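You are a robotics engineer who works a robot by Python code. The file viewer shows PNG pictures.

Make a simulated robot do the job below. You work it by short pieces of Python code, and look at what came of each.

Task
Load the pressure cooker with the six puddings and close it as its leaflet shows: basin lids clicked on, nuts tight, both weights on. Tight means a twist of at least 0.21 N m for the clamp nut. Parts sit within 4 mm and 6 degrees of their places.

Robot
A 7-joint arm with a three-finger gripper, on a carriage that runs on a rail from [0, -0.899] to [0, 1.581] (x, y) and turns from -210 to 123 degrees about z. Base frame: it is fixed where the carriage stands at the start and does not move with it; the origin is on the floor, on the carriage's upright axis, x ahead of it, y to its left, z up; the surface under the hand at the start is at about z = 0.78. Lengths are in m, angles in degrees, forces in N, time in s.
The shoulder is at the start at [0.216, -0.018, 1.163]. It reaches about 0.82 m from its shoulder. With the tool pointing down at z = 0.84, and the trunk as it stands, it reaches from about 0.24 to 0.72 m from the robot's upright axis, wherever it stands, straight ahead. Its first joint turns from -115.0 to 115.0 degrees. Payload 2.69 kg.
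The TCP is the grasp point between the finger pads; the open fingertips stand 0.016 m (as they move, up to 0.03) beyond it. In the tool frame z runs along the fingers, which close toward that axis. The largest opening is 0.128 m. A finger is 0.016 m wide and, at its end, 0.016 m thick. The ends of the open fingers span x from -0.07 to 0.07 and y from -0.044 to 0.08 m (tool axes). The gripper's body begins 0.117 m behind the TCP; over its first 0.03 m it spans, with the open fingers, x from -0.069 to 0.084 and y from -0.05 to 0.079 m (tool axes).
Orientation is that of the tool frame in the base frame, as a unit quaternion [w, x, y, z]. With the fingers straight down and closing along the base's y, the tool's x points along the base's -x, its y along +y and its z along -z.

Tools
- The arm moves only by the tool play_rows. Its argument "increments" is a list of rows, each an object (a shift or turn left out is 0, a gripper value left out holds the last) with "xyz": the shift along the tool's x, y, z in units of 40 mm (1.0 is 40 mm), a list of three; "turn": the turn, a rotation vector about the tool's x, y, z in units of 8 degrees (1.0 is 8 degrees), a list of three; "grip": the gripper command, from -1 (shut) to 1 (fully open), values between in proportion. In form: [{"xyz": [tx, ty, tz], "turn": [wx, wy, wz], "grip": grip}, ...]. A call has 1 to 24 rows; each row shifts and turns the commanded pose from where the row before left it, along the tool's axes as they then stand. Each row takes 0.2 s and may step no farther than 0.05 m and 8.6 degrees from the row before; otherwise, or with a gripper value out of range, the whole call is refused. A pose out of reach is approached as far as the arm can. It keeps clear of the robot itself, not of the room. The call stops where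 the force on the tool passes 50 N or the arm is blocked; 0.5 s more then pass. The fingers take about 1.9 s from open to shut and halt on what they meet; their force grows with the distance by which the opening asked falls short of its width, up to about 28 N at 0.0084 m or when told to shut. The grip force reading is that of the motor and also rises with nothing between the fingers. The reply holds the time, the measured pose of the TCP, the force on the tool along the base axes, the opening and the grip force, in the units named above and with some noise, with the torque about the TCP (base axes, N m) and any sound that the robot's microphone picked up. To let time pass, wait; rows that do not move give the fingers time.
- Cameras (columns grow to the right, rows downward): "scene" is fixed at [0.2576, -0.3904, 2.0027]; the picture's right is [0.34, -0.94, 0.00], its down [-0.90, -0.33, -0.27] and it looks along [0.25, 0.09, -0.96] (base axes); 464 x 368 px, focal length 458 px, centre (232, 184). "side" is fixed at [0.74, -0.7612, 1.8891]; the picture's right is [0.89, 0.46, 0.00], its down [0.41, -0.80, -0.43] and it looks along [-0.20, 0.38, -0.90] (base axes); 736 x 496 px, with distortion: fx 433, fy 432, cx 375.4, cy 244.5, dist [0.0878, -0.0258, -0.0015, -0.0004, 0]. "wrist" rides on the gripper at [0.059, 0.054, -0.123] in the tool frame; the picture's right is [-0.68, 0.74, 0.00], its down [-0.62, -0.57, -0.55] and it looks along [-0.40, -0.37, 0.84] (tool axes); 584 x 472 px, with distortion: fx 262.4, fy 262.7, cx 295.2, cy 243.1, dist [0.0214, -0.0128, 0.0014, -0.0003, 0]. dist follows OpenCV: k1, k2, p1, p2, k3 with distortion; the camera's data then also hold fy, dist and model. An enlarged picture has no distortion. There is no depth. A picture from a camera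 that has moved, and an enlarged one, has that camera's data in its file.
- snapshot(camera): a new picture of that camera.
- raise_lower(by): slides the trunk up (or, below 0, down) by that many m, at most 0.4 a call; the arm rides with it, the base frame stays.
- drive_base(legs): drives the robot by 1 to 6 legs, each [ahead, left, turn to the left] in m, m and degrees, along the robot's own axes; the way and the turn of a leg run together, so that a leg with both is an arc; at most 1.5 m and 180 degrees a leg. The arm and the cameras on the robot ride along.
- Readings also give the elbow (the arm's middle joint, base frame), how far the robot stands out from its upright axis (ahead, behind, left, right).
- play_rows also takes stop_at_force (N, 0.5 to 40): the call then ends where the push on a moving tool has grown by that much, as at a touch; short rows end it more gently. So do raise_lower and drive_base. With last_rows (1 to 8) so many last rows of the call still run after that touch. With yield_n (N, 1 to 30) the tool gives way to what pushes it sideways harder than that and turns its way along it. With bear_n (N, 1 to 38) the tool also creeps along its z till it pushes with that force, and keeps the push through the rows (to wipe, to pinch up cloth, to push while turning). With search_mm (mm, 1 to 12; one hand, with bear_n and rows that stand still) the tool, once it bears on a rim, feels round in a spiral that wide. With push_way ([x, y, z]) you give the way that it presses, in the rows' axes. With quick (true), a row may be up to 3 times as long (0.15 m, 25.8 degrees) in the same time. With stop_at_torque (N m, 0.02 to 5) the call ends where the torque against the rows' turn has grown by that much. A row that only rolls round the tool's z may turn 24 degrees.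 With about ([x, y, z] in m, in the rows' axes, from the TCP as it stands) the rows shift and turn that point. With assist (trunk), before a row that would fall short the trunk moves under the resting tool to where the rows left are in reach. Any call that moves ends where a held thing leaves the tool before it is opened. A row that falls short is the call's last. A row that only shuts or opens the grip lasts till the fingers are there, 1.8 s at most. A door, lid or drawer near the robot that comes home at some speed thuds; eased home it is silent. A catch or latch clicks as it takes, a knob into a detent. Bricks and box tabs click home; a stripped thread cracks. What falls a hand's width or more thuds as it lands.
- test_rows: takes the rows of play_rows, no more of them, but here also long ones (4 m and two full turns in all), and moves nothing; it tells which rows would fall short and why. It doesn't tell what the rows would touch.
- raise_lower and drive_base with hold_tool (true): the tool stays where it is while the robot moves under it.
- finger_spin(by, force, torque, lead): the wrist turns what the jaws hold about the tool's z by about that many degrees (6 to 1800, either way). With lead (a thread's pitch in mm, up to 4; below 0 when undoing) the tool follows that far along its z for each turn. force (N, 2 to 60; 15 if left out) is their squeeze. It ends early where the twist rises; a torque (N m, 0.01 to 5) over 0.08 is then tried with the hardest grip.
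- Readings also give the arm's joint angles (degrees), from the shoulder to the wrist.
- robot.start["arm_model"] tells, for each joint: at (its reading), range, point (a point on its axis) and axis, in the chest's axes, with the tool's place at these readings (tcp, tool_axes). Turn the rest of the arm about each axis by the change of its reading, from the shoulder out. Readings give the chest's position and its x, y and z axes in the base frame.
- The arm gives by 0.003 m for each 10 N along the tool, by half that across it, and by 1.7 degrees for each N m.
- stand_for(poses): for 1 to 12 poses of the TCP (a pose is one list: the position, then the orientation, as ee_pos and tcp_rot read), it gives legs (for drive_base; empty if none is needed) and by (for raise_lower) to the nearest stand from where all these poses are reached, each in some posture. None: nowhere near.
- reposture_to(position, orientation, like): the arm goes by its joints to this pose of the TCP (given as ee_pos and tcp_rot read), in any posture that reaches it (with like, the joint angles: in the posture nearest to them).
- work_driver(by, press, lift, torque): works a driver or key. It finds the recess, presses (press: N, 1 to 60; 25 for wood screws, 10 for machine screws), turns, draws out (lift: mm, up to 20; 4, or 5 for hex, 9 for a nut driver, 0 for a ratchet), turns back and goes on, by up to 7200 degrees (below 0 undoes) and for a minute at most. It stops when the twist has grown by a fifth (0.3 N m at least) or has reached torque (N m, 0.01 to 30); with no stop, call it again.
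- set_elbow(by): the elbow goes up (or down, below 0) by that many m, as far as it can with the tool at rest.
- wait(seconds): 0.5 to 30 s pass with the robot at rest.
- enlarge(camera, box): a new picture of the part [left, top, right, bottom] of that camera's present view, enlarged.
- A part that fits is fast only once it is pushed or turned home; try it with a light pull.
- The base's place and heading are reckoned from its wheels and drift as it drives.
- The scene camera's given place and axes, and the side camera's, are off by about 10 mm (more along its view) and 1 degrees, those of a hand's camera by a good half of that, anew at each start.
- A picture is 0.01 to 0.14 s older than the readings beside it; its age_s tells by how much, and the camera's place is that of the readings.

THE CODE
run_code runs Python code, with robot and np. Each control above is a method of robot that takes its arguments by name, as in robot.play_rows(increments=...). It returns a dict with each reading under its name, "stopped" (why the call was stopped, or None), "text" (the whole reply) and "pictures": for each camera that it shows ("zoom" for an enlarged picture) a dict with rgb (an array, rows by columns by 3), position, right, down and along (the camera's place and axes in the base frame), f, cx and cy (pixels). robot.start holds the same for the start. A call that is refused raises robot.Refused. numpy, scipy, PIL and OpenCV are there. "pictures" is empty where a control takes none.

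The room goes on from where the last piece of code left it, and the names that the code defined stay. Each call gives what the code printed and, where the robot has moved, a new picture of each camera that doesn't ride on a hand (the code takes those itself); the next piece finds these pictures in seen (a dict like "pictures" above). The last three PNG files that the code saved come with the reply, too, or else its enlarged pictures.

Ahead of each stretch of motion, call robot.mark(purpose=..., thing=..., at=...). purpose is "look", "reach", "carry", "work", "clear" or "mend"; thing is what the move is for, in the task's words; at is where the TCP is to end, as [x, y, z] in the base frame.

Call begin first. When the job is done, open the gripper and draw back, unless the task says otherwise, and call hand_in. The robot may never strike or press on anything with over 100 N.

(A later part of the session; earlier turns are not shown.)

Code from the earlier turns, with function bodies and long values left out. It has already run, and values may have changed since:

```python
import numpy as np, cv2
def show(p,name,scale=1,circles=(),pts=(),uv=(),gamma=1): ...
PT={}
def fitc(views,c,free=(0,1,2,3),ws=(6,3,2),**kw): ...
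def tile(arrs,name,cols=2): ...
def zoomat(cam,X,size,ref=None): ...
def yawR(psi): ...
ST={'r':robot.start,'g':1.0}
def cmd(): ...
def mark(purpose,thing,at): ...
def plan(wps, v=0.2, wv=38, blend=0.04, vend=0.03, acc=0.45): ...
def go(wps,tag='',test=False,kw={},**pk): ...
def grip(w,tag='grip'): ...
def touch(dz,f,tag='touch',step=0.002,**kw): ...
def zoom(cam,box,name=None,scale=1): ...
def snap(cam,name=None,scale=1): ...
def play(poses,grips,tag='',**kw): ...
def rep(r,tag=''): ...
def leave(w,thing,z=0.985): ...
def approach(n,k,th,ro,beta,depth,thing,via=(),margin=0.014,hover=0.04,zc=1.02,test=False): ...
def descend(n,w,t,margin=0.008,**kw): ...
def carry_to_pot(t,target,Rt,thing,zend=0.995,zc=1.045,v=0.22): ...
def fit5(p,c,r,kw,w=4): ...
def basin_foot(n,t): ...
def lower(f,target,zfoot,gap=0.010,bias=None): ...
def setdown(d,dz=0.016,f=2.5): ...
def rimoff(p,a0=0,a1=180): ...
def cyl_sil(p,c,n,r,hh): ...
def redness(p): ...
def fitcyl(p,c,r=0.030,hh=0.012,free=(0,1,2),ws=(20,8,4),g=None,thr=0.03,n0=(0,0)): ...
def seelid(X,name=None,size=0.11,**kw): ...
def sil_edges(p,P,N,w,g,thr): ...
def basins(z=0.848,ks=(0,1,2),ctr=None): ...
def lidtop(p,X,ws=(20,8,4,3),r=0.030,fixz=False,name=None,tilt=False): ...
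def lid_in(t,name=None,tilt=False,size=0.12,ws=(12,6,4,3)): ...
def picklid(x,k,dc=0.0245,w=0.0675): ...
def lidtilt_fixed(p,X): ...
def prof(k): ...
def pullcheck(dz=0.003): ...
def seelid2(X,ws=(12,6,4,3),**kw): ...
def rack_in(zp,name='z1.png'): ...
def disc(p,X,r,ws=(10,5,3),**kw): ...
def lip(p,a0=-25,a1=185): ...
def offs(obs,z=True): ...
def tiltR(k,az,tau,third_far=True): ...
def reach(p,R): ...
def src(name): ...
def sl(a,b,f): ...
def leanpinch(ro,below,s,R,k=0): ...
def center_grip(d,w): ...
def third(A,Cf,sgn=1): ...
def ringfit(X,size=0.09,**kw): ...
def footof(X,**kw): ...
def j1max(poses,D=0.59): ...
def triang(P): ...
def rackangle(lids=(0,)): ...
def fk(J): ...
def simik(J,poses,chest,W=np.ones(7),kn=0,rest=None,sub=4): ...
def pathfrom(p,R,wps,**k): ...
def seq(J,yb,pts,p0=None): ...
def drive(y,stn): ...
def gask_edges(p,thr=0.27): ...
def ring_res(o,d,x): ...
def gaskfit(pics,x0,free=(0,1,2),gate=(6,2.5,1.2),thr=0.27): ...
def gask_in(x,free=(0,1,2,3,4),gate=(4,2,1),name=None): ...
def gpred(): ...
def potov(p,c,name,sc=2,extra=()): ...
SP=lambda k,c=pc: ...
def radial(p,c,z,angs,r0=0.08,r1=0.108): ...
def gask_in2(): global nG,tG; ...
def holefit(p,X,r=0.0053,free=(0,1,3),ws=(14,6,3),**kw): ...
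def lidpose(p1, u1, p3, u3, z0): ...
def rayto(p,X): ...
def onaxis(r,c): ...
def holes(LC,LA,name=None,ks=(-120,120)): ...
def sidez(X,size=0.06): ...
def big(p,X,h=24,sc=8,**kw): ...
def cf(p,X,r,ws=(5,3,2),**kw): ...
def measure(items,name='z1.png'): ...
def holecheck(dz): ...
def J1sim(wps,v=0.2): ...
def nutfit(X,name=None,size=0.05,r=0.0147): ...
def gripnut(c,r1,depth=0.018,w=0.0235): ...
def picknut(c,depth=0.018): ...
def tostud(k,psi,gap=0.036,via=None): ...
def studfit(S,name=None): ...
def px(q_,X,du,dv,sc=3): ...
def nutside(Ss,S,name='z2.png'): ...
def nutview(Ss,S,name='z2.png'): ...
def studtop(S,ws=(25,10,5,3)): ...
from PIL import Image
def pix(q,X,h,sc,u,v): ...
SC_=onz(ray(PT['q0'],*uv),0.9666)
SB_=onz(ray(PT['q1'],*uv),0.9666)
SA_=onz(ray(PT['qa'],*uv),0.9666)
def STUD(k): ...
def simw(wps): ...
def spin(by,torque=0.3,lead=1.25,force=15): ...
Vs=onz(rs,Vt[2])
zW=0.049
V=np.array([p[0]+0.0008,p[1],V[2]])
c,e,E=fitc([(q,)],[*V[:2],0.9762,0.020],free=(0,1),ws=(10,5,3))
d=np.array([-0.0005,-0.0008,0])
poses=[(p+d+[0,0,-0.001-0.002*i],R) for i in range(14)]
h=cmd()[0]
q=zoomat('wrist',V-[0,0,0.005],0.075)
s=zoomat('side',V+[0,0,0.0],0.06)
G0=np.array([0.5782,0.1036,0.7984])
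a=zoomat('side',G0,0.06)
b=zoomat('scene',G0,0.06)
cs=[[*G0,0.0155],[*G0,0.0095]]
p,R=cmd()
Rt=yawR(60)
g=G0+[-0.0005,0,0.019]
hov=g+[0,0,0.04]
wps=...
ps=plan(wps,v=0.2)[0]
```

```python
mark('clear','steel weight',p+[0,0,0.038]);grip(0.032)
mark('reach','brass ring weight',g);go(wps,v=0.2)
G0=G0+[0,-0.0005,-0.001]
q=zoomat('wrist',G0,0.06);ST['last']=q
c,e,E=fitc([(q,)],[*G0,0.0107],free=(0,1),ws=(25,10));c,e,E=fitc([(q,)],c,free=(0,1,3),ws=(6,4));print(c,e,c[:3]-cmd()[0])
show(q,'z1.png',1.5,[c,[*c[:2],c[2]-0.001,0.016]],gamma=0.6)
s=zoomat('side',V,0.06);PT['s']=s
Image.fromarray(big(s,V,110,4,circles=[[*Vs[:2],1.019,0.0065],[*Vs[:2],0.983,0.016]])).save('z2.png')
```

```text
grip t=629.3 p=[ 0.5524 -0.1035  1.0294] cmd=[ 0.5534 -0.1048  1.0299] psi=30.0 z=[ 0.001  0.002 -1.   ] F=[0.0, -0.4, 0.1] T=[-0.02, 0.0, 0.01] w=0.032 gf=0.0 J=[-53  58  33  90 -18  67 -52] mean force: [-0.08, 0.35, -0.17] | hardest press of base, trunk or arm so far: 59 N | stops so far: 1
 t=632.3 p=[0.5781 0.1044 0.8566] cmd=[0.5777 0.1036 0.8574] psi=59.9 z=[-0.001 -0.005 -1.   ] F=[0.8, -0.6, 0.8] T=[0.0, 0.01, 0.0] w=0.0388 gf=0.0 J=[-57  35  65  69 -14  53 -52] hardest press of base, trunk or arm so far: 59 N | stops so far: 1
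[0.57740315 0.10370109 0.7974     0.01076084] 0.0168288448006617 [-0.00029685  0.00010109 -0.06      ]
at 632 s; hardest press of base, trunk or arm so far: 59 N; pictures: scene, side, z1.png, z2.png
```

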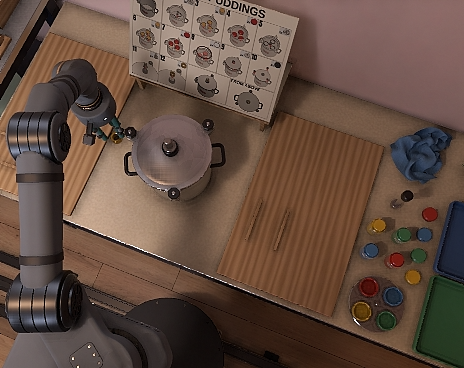

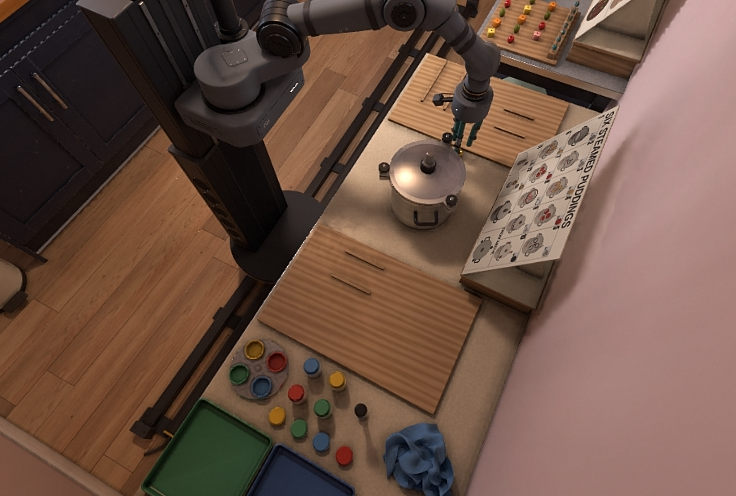

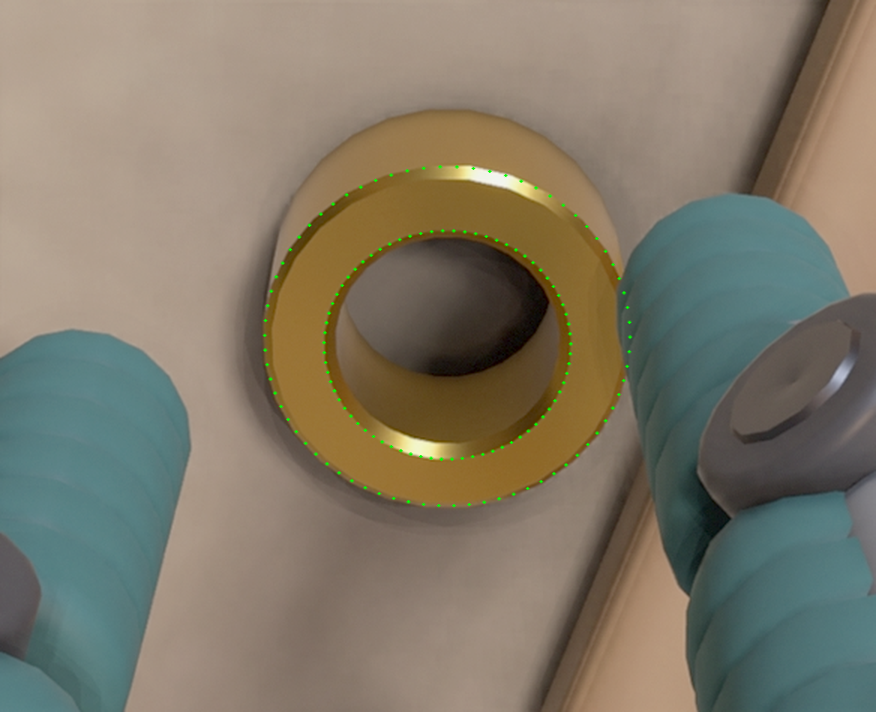

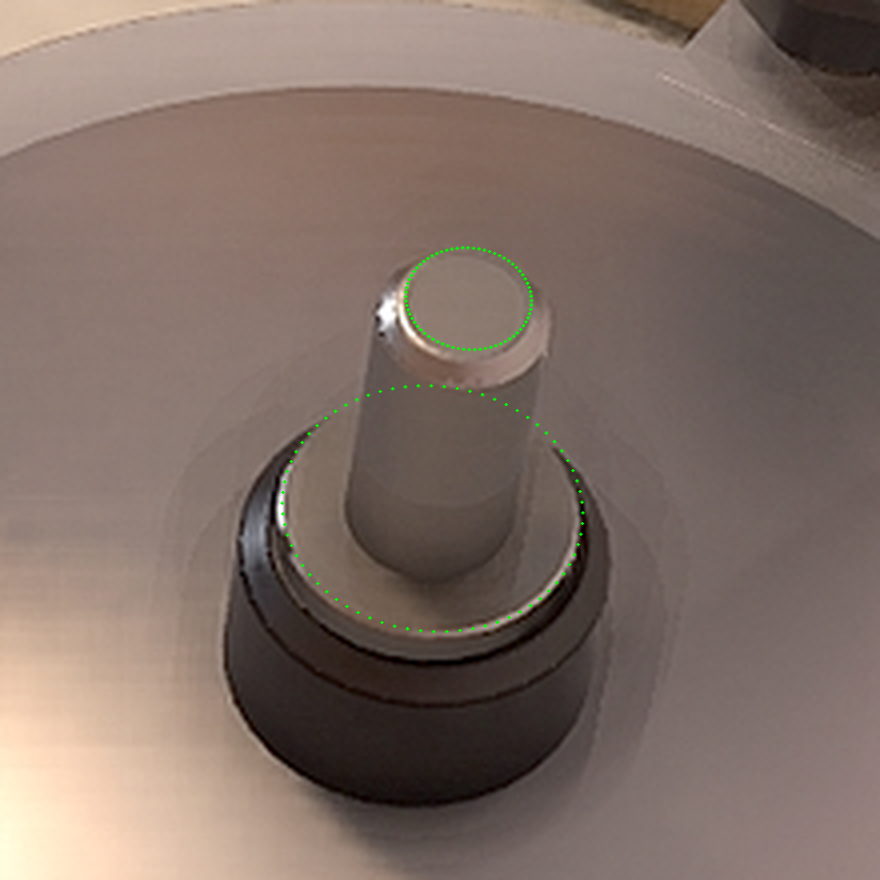

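```python
r1=rayto(q,c);p,R=cmd();g=c[:3]+[0,-0.0004,0.0195]
go([dict(p=g+[0,0,0.025],b=0.005),dict(p=g+[0,0,0.010])],v=0.09,vend=0.025)
r=touch(-0.010,2.0)
def ringfit(X,name=None):
    q=zoomat('wrist',X,0.06);ST['last']=q
    c,e,E=fitc([(q,)],[*X[:3],0.0107],free=(0,1),ws=(16,8));c,e,E=fitc([(q,)],c,free=(0,1,3),ws=(5,3));print('  ring',c.round(5),round(e,2),(c[:3]-cmd()[0]).round(4))
    show(q,name,1.5,[c,[*c[:2],c[2]-0.001,0.016]],gamma=0.6);return c
c2=ringfit(c[:3],'z1.png')
e=(c2[:3]-cmd()[0])*[1,1,0]
if not r['stopped'] and np.linalg.norm(e)<0.002:
    grip(0.0275);h=cmd()[0];c3=ringfit(h-[0,0,0.0195],'z2.png');z,off=onaxis(rayto(ST['last'],c3),h);zG=h[2]-z;print(zG,off)
```

```text
t=633.3 p=[0.5769 0.104  0.8272] cmd=[0.5774 0.1033 0.8269] psi=59.9 z=[-0.001 -0.005 -1.   ] F=[0.0, -0.4, -0.7] T=[0.07, -0.01, 0.0] w=0.0388 gf=0.1 J=[-56  35  70  68 -13  50 -51] hardest press of base, trunk or arm so far: 59 N | stops so far: 1
touch t=634.7 p=[0.5775 0.1041 0.8143] cmd=[0.5774 0.1033 0.8169] psi=59.9 z=[-0.001 -0.005 -1.   ] F=[-0.8, 0.1, -0.7] T=[-0.02, 0.0, 0.0] w=0.0388 gf=0.1 J=[-58  36  71  66 -13  50 -51] hardest press of base, trunk or arm so far: 59 N | stops so far: 1
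  ring [0.57902 0.10413 0.7974  0.01084] 0.02 [ 0.0016  0.0008 -0.0195]
grip t=635.2 p=[0.5775 0.104  0.8144] cmd=[0.5774 0.1033 0.8169] psi=59.9 z=[-0.001 -0.003 -1.   ] F=[0.7, -0.4, 0.0] T=[0.03, 0.01, -0.02] w=0.0312 gf=8.2 J=[-58  36  71  66 -13  50 -51] mean force: [0.02, 0.03, 0.17] | hardest press of base, trunk or arm so far: 59 N | stops so far: 1
  ring [0.57828 0.10309 0.7974  0.01084] 0.01 [ 0.0009 -0.0002 -0.0195]
0.01815297430522833 0.00046470029809845436
at 635 s; hardest press of base, trunk or arm so far: 59 N; pictures: scene, side, z1.png, z2.png
```

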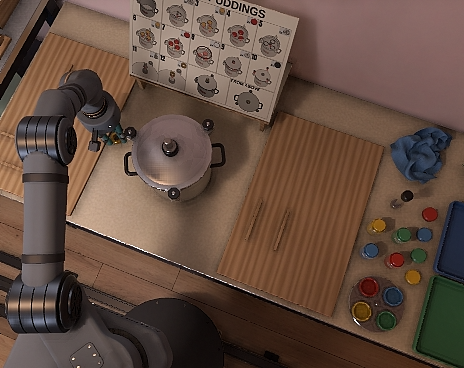

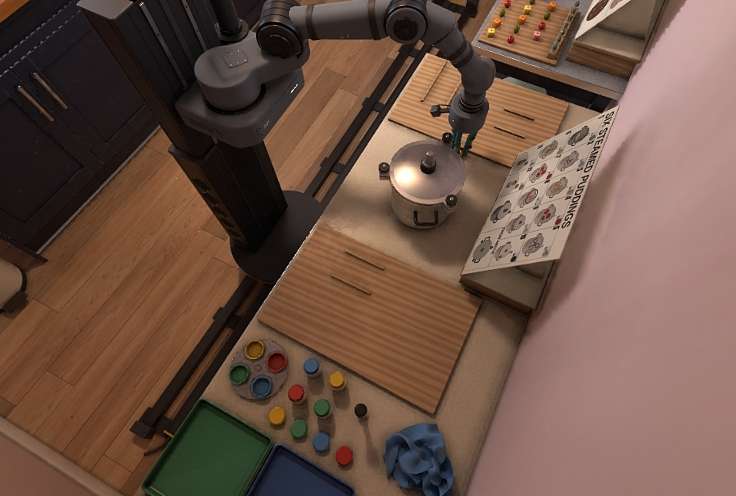

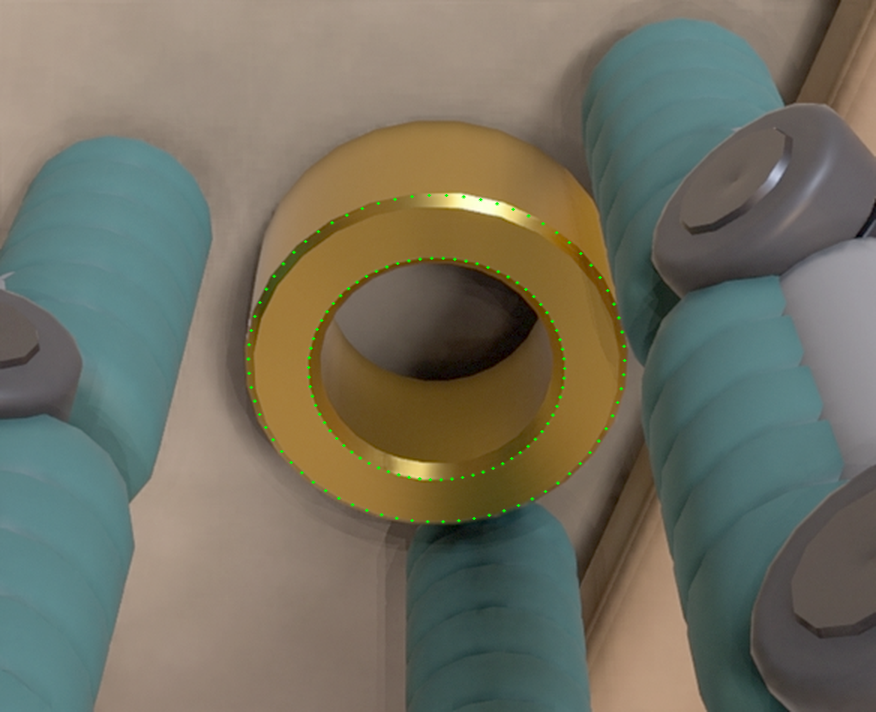

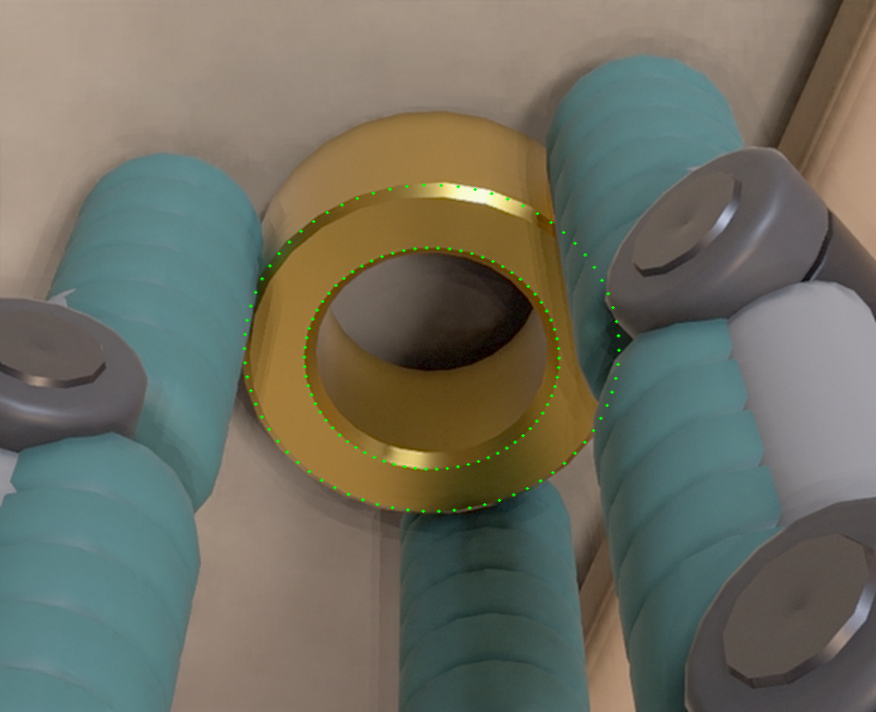

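```python
p,R=cmd();Wp=np.array([0.5536,-0.1045,1.019]);zc=Wp[2]+0.034+0.034;Rt=yawR(30);mark('carry','brass ring weight',[*Wp[:2],0.983+0.034])
wps=[dict(p=p+[0,0,0.04],b=0.02,v=0.10),dict(p=[0.575,0.08,1.098],b=0.09,R=sl(R,Rt,0.4)),dict(p=[*Wp[:2],zc+0.014],b=0.014,R=Rt),dict(p=[*Wp[:2],zc])]
ps=plan(wps,v=0.2)[0]
print([ (np.round(a[1]-SA_[1],3).item(),round(a[2].item(),3)) for a,b in ps])
assert J1sim(wps)<86
go(wps,v=0.2)
h=cmd()[0]
q=zoomat('wrist',Wp-[0,0,0.015],0.075);ST['last']=q
c,e,E=fitc([(q,)],[*Wp[:2],0.9762,0.020],free=(0,1),ws=(12,5,3));print(c,e,c[:2]-h[:2])
show(q,'z1.png',1.5,[c,[*h[:2],1.019,0.0065],[*h[:2],h[2]-zG,0.0107]],gamma=0.5)
s=zoomat('side',Wp+[0,0,0.02],0.06);PT['s']=s
Image.fromarray(big(s,Wp+[0,0,0.02],110,4,circles=[[*Vs[:2],1.019,0.0065],[*Vs[:2],h[2]-zG,0.0107]])).save('z2.png')
```

```text
[(0.094, 0.834), (0.093, 0.854), (0.091, 0.881), (0.087, 0.92), (0.084, 0.96), (0.08, 1.0), (0.073, 1.039), (0.053, 1.073), (0.019, 1.094), (-0.02, 1.099), (-0.059, 1.1), (-0.092, 1.101), (-0.113, 1.098), (-0.114, 1.087)]
  J end [-48.  51.  27.  85. -23.  80. -56.] J1max -48.0 J2min 33.0
 t=638.4 p=[ 0.5521 -0.1014  1.088 ] cmd=[ 0.5536 -0.1045  1.087 ] psi=29.8 z=[ 0.003 -0.003 -1.   ] F=[-0.3, -0.2, -0.3] T=[-0.02, 0.0, 0.0] w=0.0312 gf=8.0 J=[-47  50  26  87 -22  79 -54] hardest press of base, trunk or arm so far: 59 N | stops so far: 1
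[ 0.55255025 -0.10553842  0.9762      0.02      ] 0.10692976880046987 [-0.00104975 -0.00103842]
at 638 s; hardest press of base, trunk or arm so far: 59 N; pictures: scene, side, z1.png, z2.png
```

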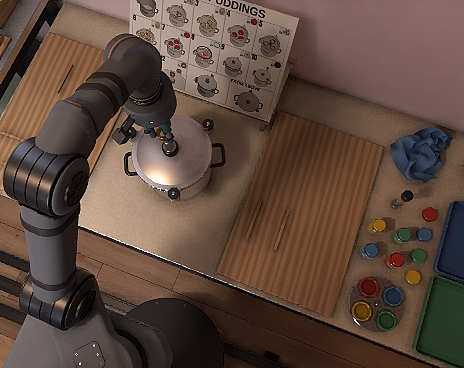

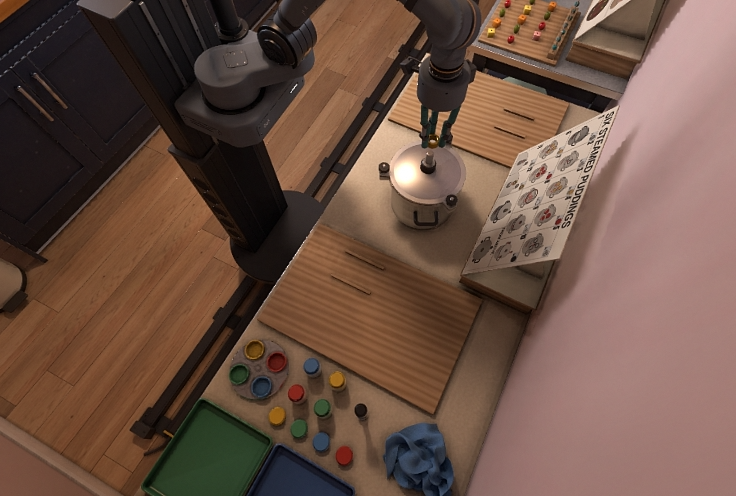

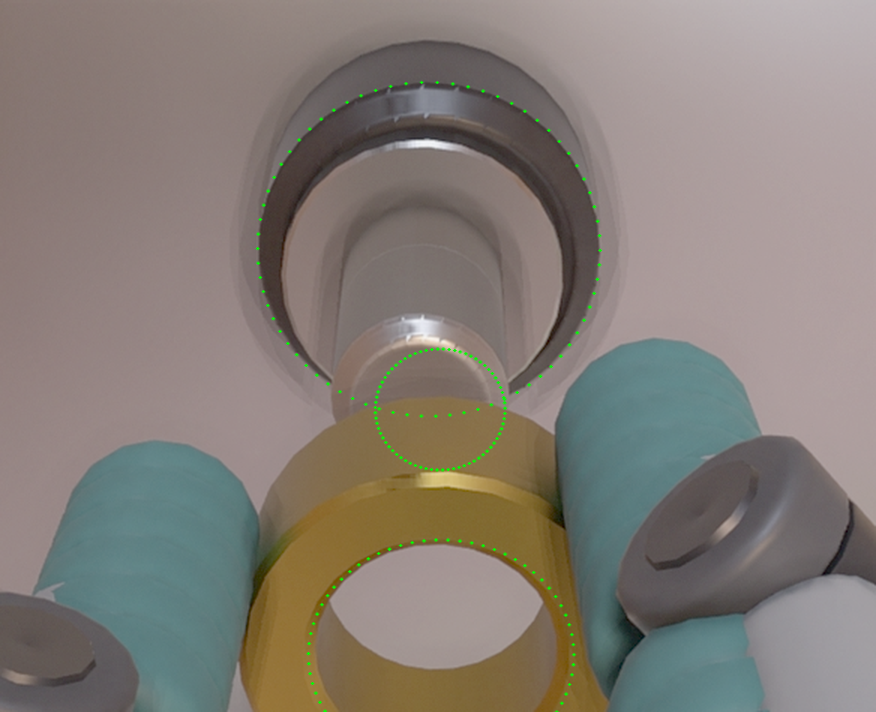

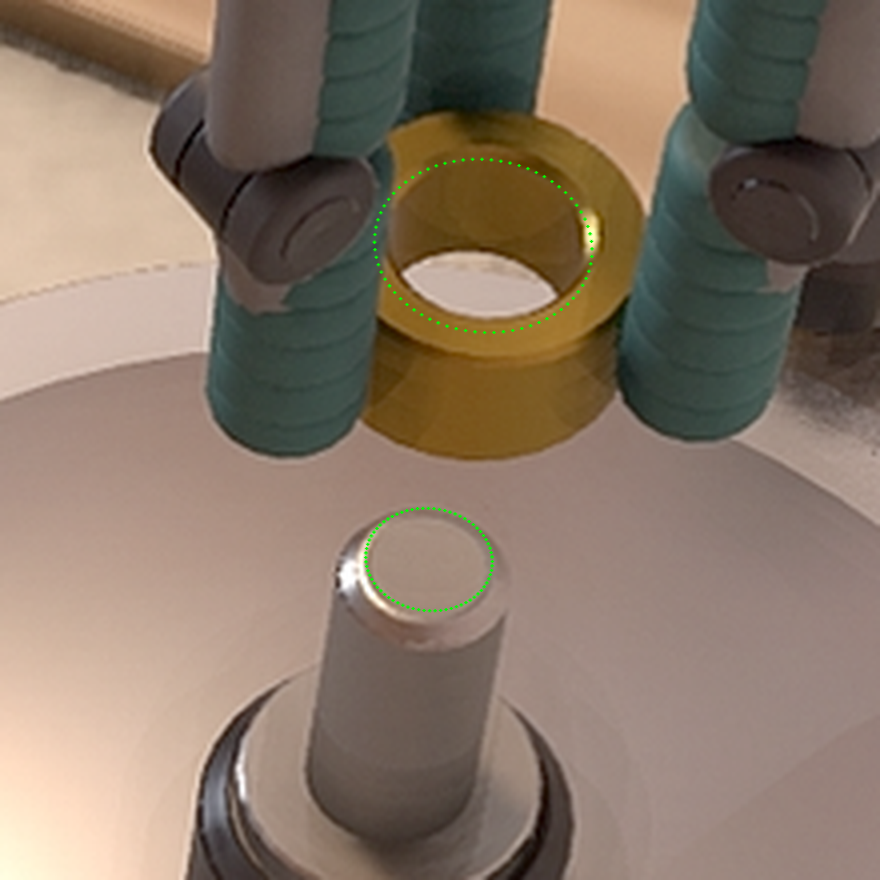

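```python
p,R=cmd();Wp=np.array([p[0]-0.0004,p[1]-0.0013,1.019])
go([dict(p=[*Wp[:2],p[2]-0.016],b=0.005),dict(p=[*Wp[:2],1.019+0.034+0.003])],v=0.08)
h=cmd()[0]
q=zoomat('wrist',Wp-[0,0,0.01],0.075);ST['last']=q
c,e,E=fitc([(q,)],[*Wp[:2],0.9762,0.020],free=(0,1),ws=(12,5,3));print(c,e,c[:2]-h[:2])
show(q,'z1.png',1.5,[[*h[:2],0.983,0.016],[*h[:2],0.983,0.0088],[*h[:2],h[2]-zG,0.0107]],gamma=0.5)
s=zoomat('side',Wp+[0,0,0.0],0.06);PT['s']=s
Image.fromarray(big(s,Wp+[0,0,0.0],110,4,circles=[[*Vs[:2],h[2]-zG,0.0107]])).save('z2.png')
```

```text
t=639.4 p=[ 0.5524 -0.103   1.0563] cmd=[ 0.5532 -0.1058  1.056 ] psi=29.8 z=[ 0.005 -0.005 -1.   ] F=[-0.1, 0.0, -0.1] T=[0.02, 0.02, -0.02] w=0.0312 gf=8.2 J=[-50  54  29  89 -20  72 -53] hardest press of base, trunk or arm so far: 59 N | stops so far: 1
[ 0.55299477 -0.10509818  0.9762      0.02      ] 0.02503234705375501 [-0.00020523  0.00070182]
at 639 s; hardest press of base, trunk or arm so far: 59 N; pictures: scene, side, z1.png, z2.png
```

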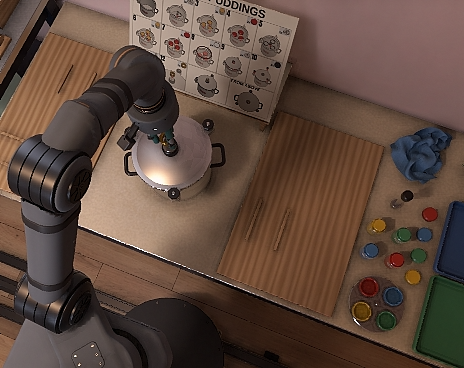

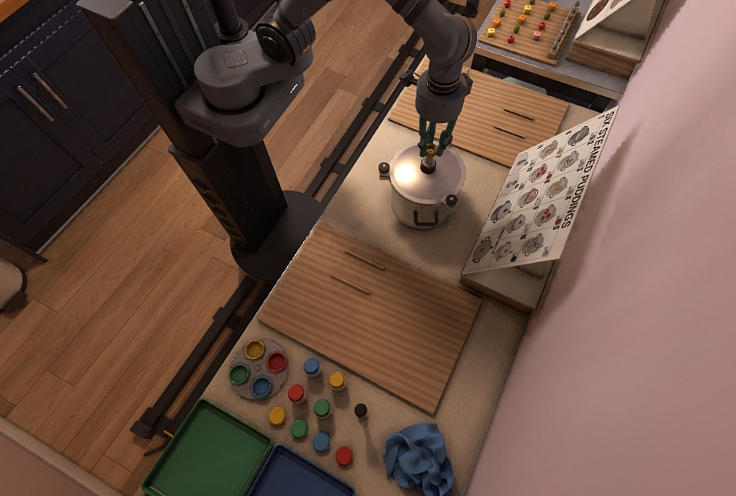

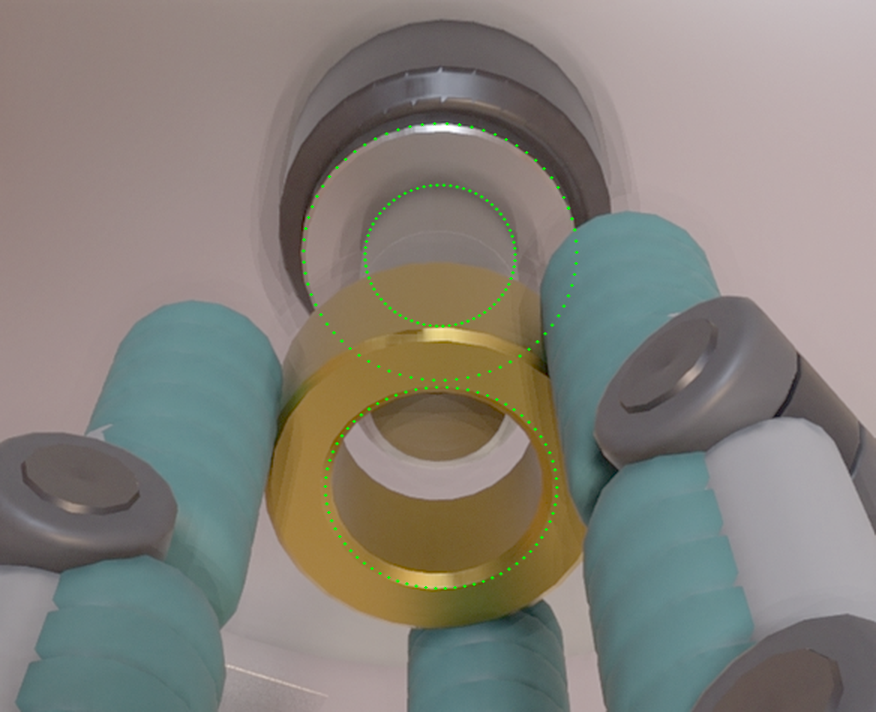

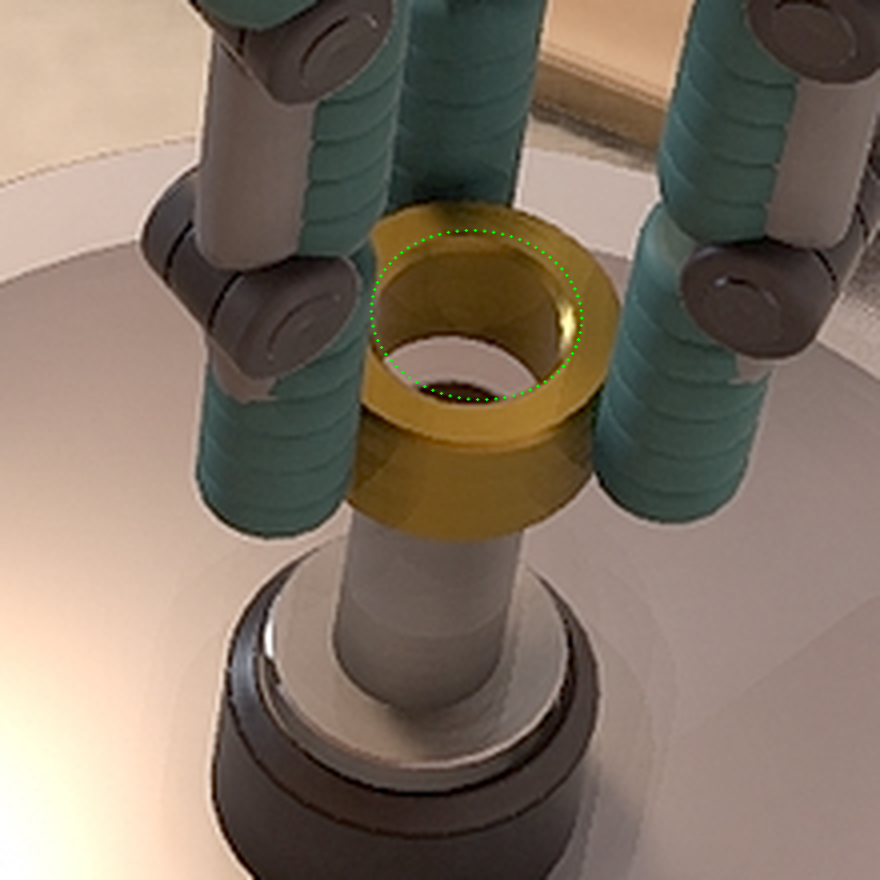

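```python
p,R=cmd();d=np.array([0,0.0003,0]);dz=np.r_[np.arange(1,9)*0.004,0.032+np.arange(1,8)*0.002]
poses=[(p+d-[0,0,z],R) for z in dz]
r=play(poses,[None]*len(poses),'touch',stop_at_force=2.5)
h=cmd()[0]
q=zoomat('wrist',Wp-[0,0,0.02],0.075);ST['last']=q
show(q,'z1.png',1.5,[[*h[:2],h[2]-zG,0.0107]],gamma=0.5)
s=zoomat('side',Wp-[0,0,0.02],0.06);PT['s']=s
Image.fromarray(big(s,Wp-[0,0,0.02],88,5)).save('z2.png')
```

```text
touch t=642.3 p=[ 0.5531 -0.1041  1.0188] cmd=[ 0.5532 -0.1055  1.0185] psi=29.8 z=[ 0.005 -0.005 -1.   ] F=[-0.4, 0.2, 0.6] T=[0.05, -0.01, 0.01] w=0.0312 gf=8.1 J=[-52  56  33  92 -17  63 -51] hardest press of base, trunk or arm so far: 59 N | stops so far: 1 | stopped in row 12: the force on the tool changed by as much as was asked; the commanded pose now lies on the row's line, as far along as the tool got
at 642 s; hardest press of base, trunk or arm so far: 59 N; pictures: scene, side, z1.png, z2.png
```

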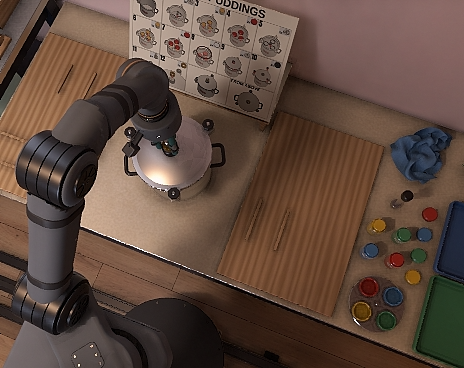

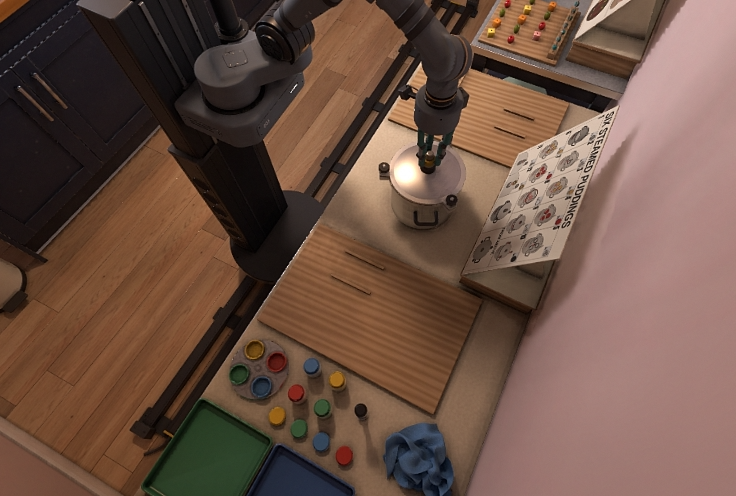

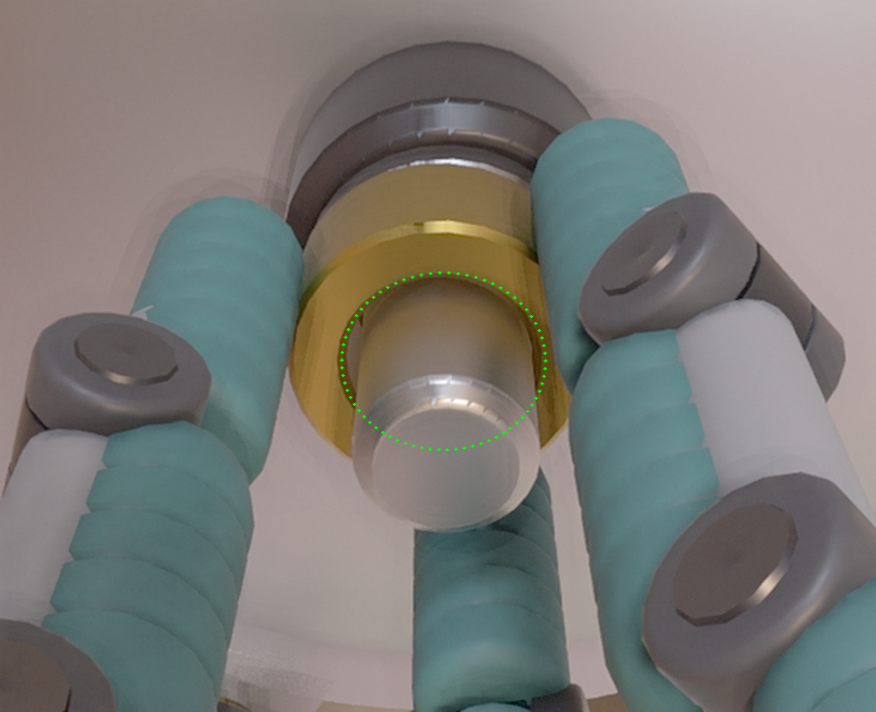

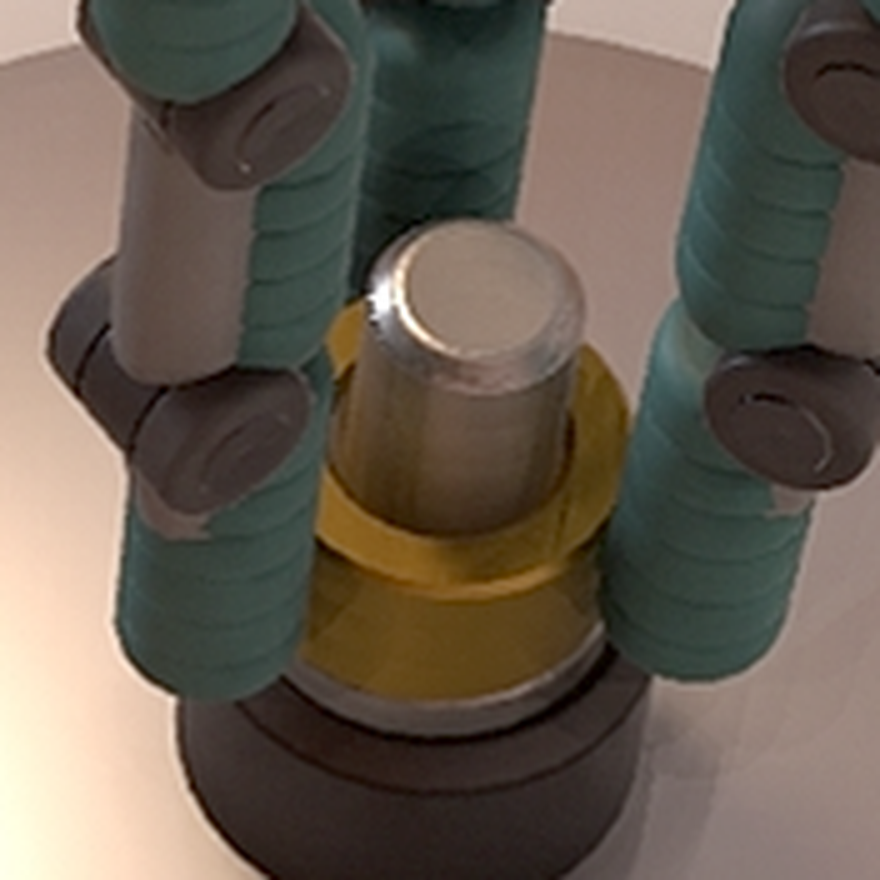

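```python
p,R=cmd();end=np.array([0.50,0.0,1.15]);mark('clear','brass ring weight',end);grip(0.046)
wps=[dict(p=p+[0,0,0.065],b=0.025,v=0.12),dict(p=end,w=0.11)]
assert J1sim(wps)<86
go(wps,v=0.18)
s=zoomat('side',[0.553,-0.104,0.94],0.27);show(s,'z1.png',1.8,gamma=0.7,pts=[SA_,SB_,SC_])
c_=zoomat('scene',[0.553,-0.104,0.94],0.30);show(c_,'z2.png',2,gamma=0.7)
w=zoomat('wrist',[0.553,-0.104,0.96],0.26);show(w,'z3.png',1.8,gamma=0.6);
```

```text
grip t=642.8 p=[ 0.5531 -0.1042  1.0187] cmd=[ 0.5532 -0.1055  1.0185] psi=29.8 z=[ 0.005 -0.005 -1.   ] F=[0.4, 0.5, 0.4] T=[0.0, 0.0, 0.0] w=0.0458 gf=0.1 J=[-52  56  33  92 -17  63 -51] mean force: [0.0, -0.01, -0.02] | hardest press of base, trunk or arm so far: 59 N | stops so far: 1
  J end [-56.  45.  19.  84. -28.  93. -46.] J1max -49.0 J2min 45.0
 t=645.0 p=[0.4991 0.0012 1.1509] cmd=[0.5  0.   1.15] psi=29.8 z=[ 0.002 -0.006 -1.   ] F=[-0.1, -0.2, 0.4] T=[-0.03, 0.05, 0.02] w=0.1099 gf=0.1 J=[-54  43  18  84 -28  93 -45] hardest press of base, trunk or arm so far: 59 N | stops so far: 1
at 645 s; hardest press of base, trunk or arm so far: 59 N; pictures: scene, side, z1.png, z2.png, z3.png
```

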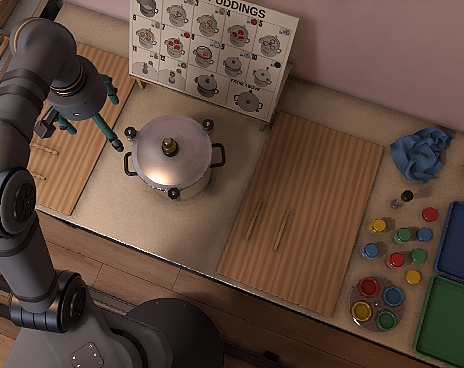

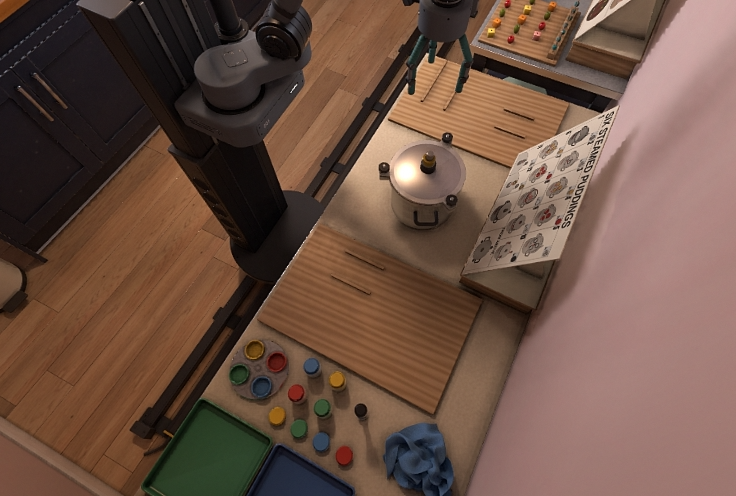

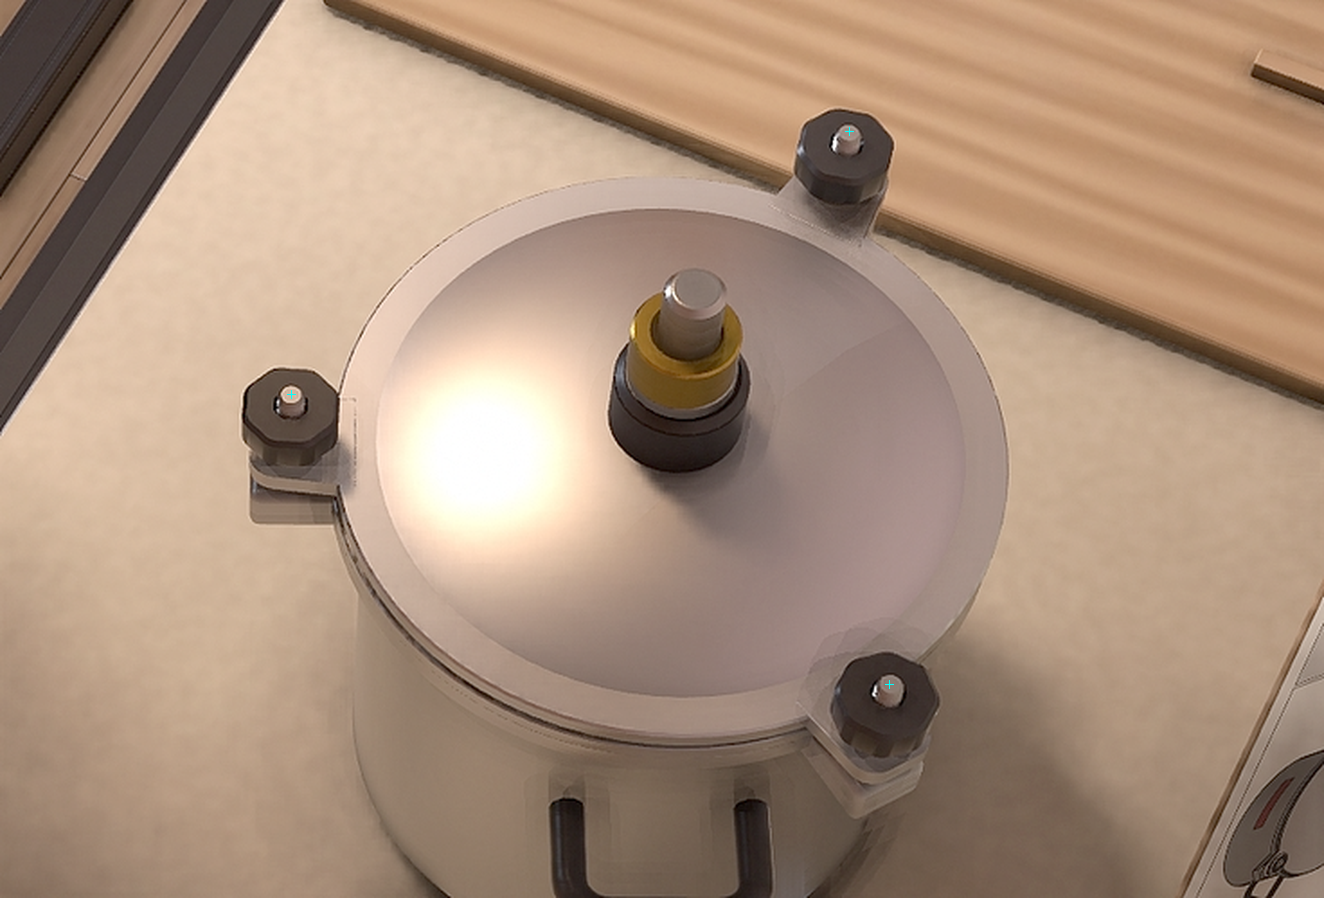

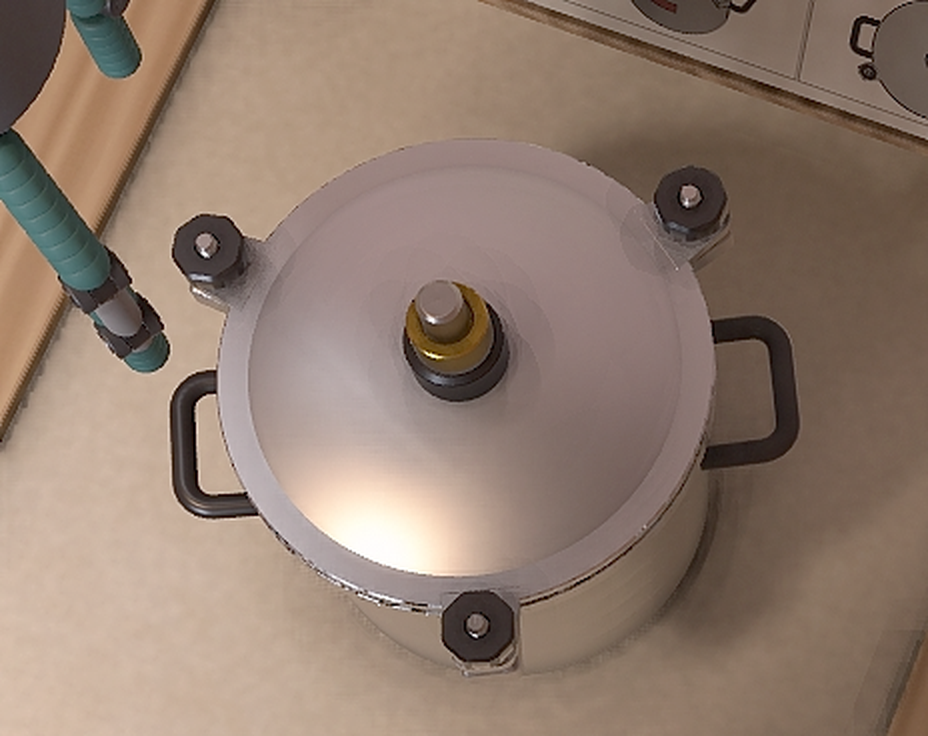

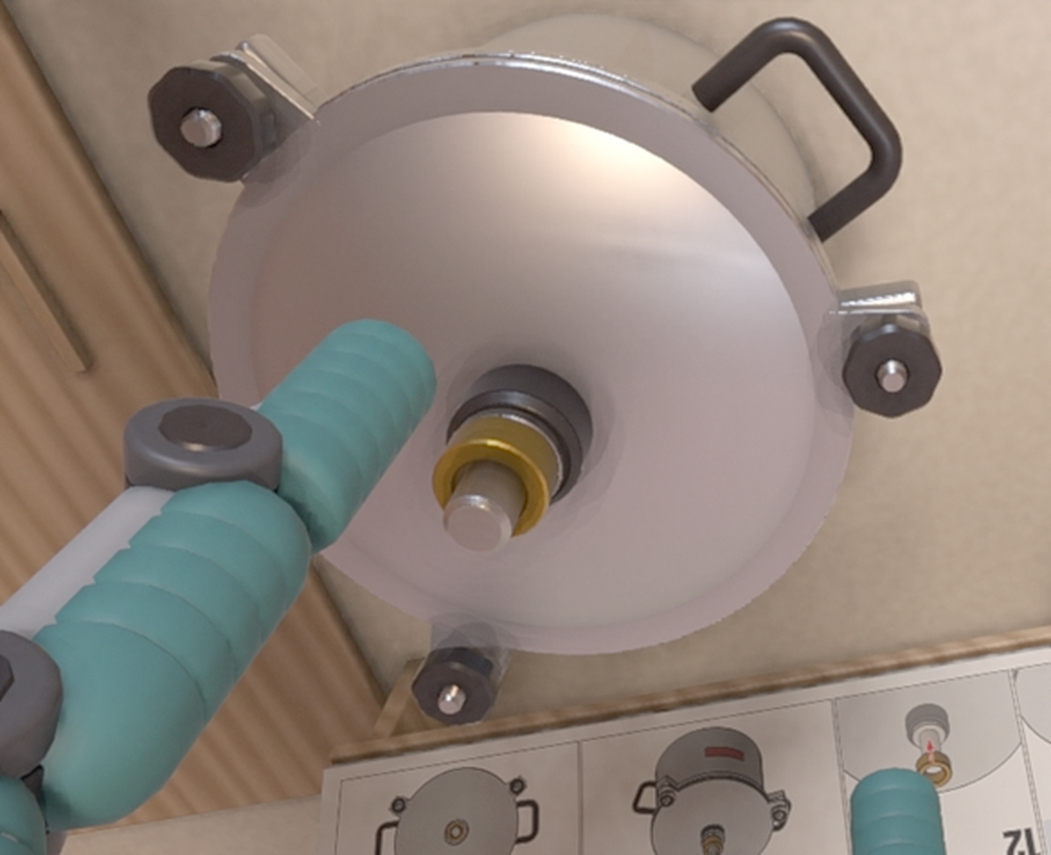

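```python
b2=zoomat('side',SB_,0.06);c2_=zoomat('side',SC_,0.06)
tile([big(PT['Bq'],SB_-[0,0,0.008],45,4),big(b2,SB_-[0,0,0.008],45,4),big(PT['Cq'],SC_-[0,0,0.008],45,4),big(c2_,SC_-[0,0,0.008],45,4)],'z1.png',4)
P0=robot.start['pictures']
tile([P0['side']['rgb'],snap('side')['rgb'],cv2.resize(P0['scene']['rgb'],None,fx=1.34,fy=1.34),cv2.resize(snap('scene')['rgb'],None,fx=1.34,fy=1.34)],'z2.png',2)
zoom('scene',[125,0,305,135],'z3.png',2.4);
```

```text
at 645 s; hardest press of base, trunk or arm so far: 59 N; pictures: z1.png, z2.png, z3.png
```

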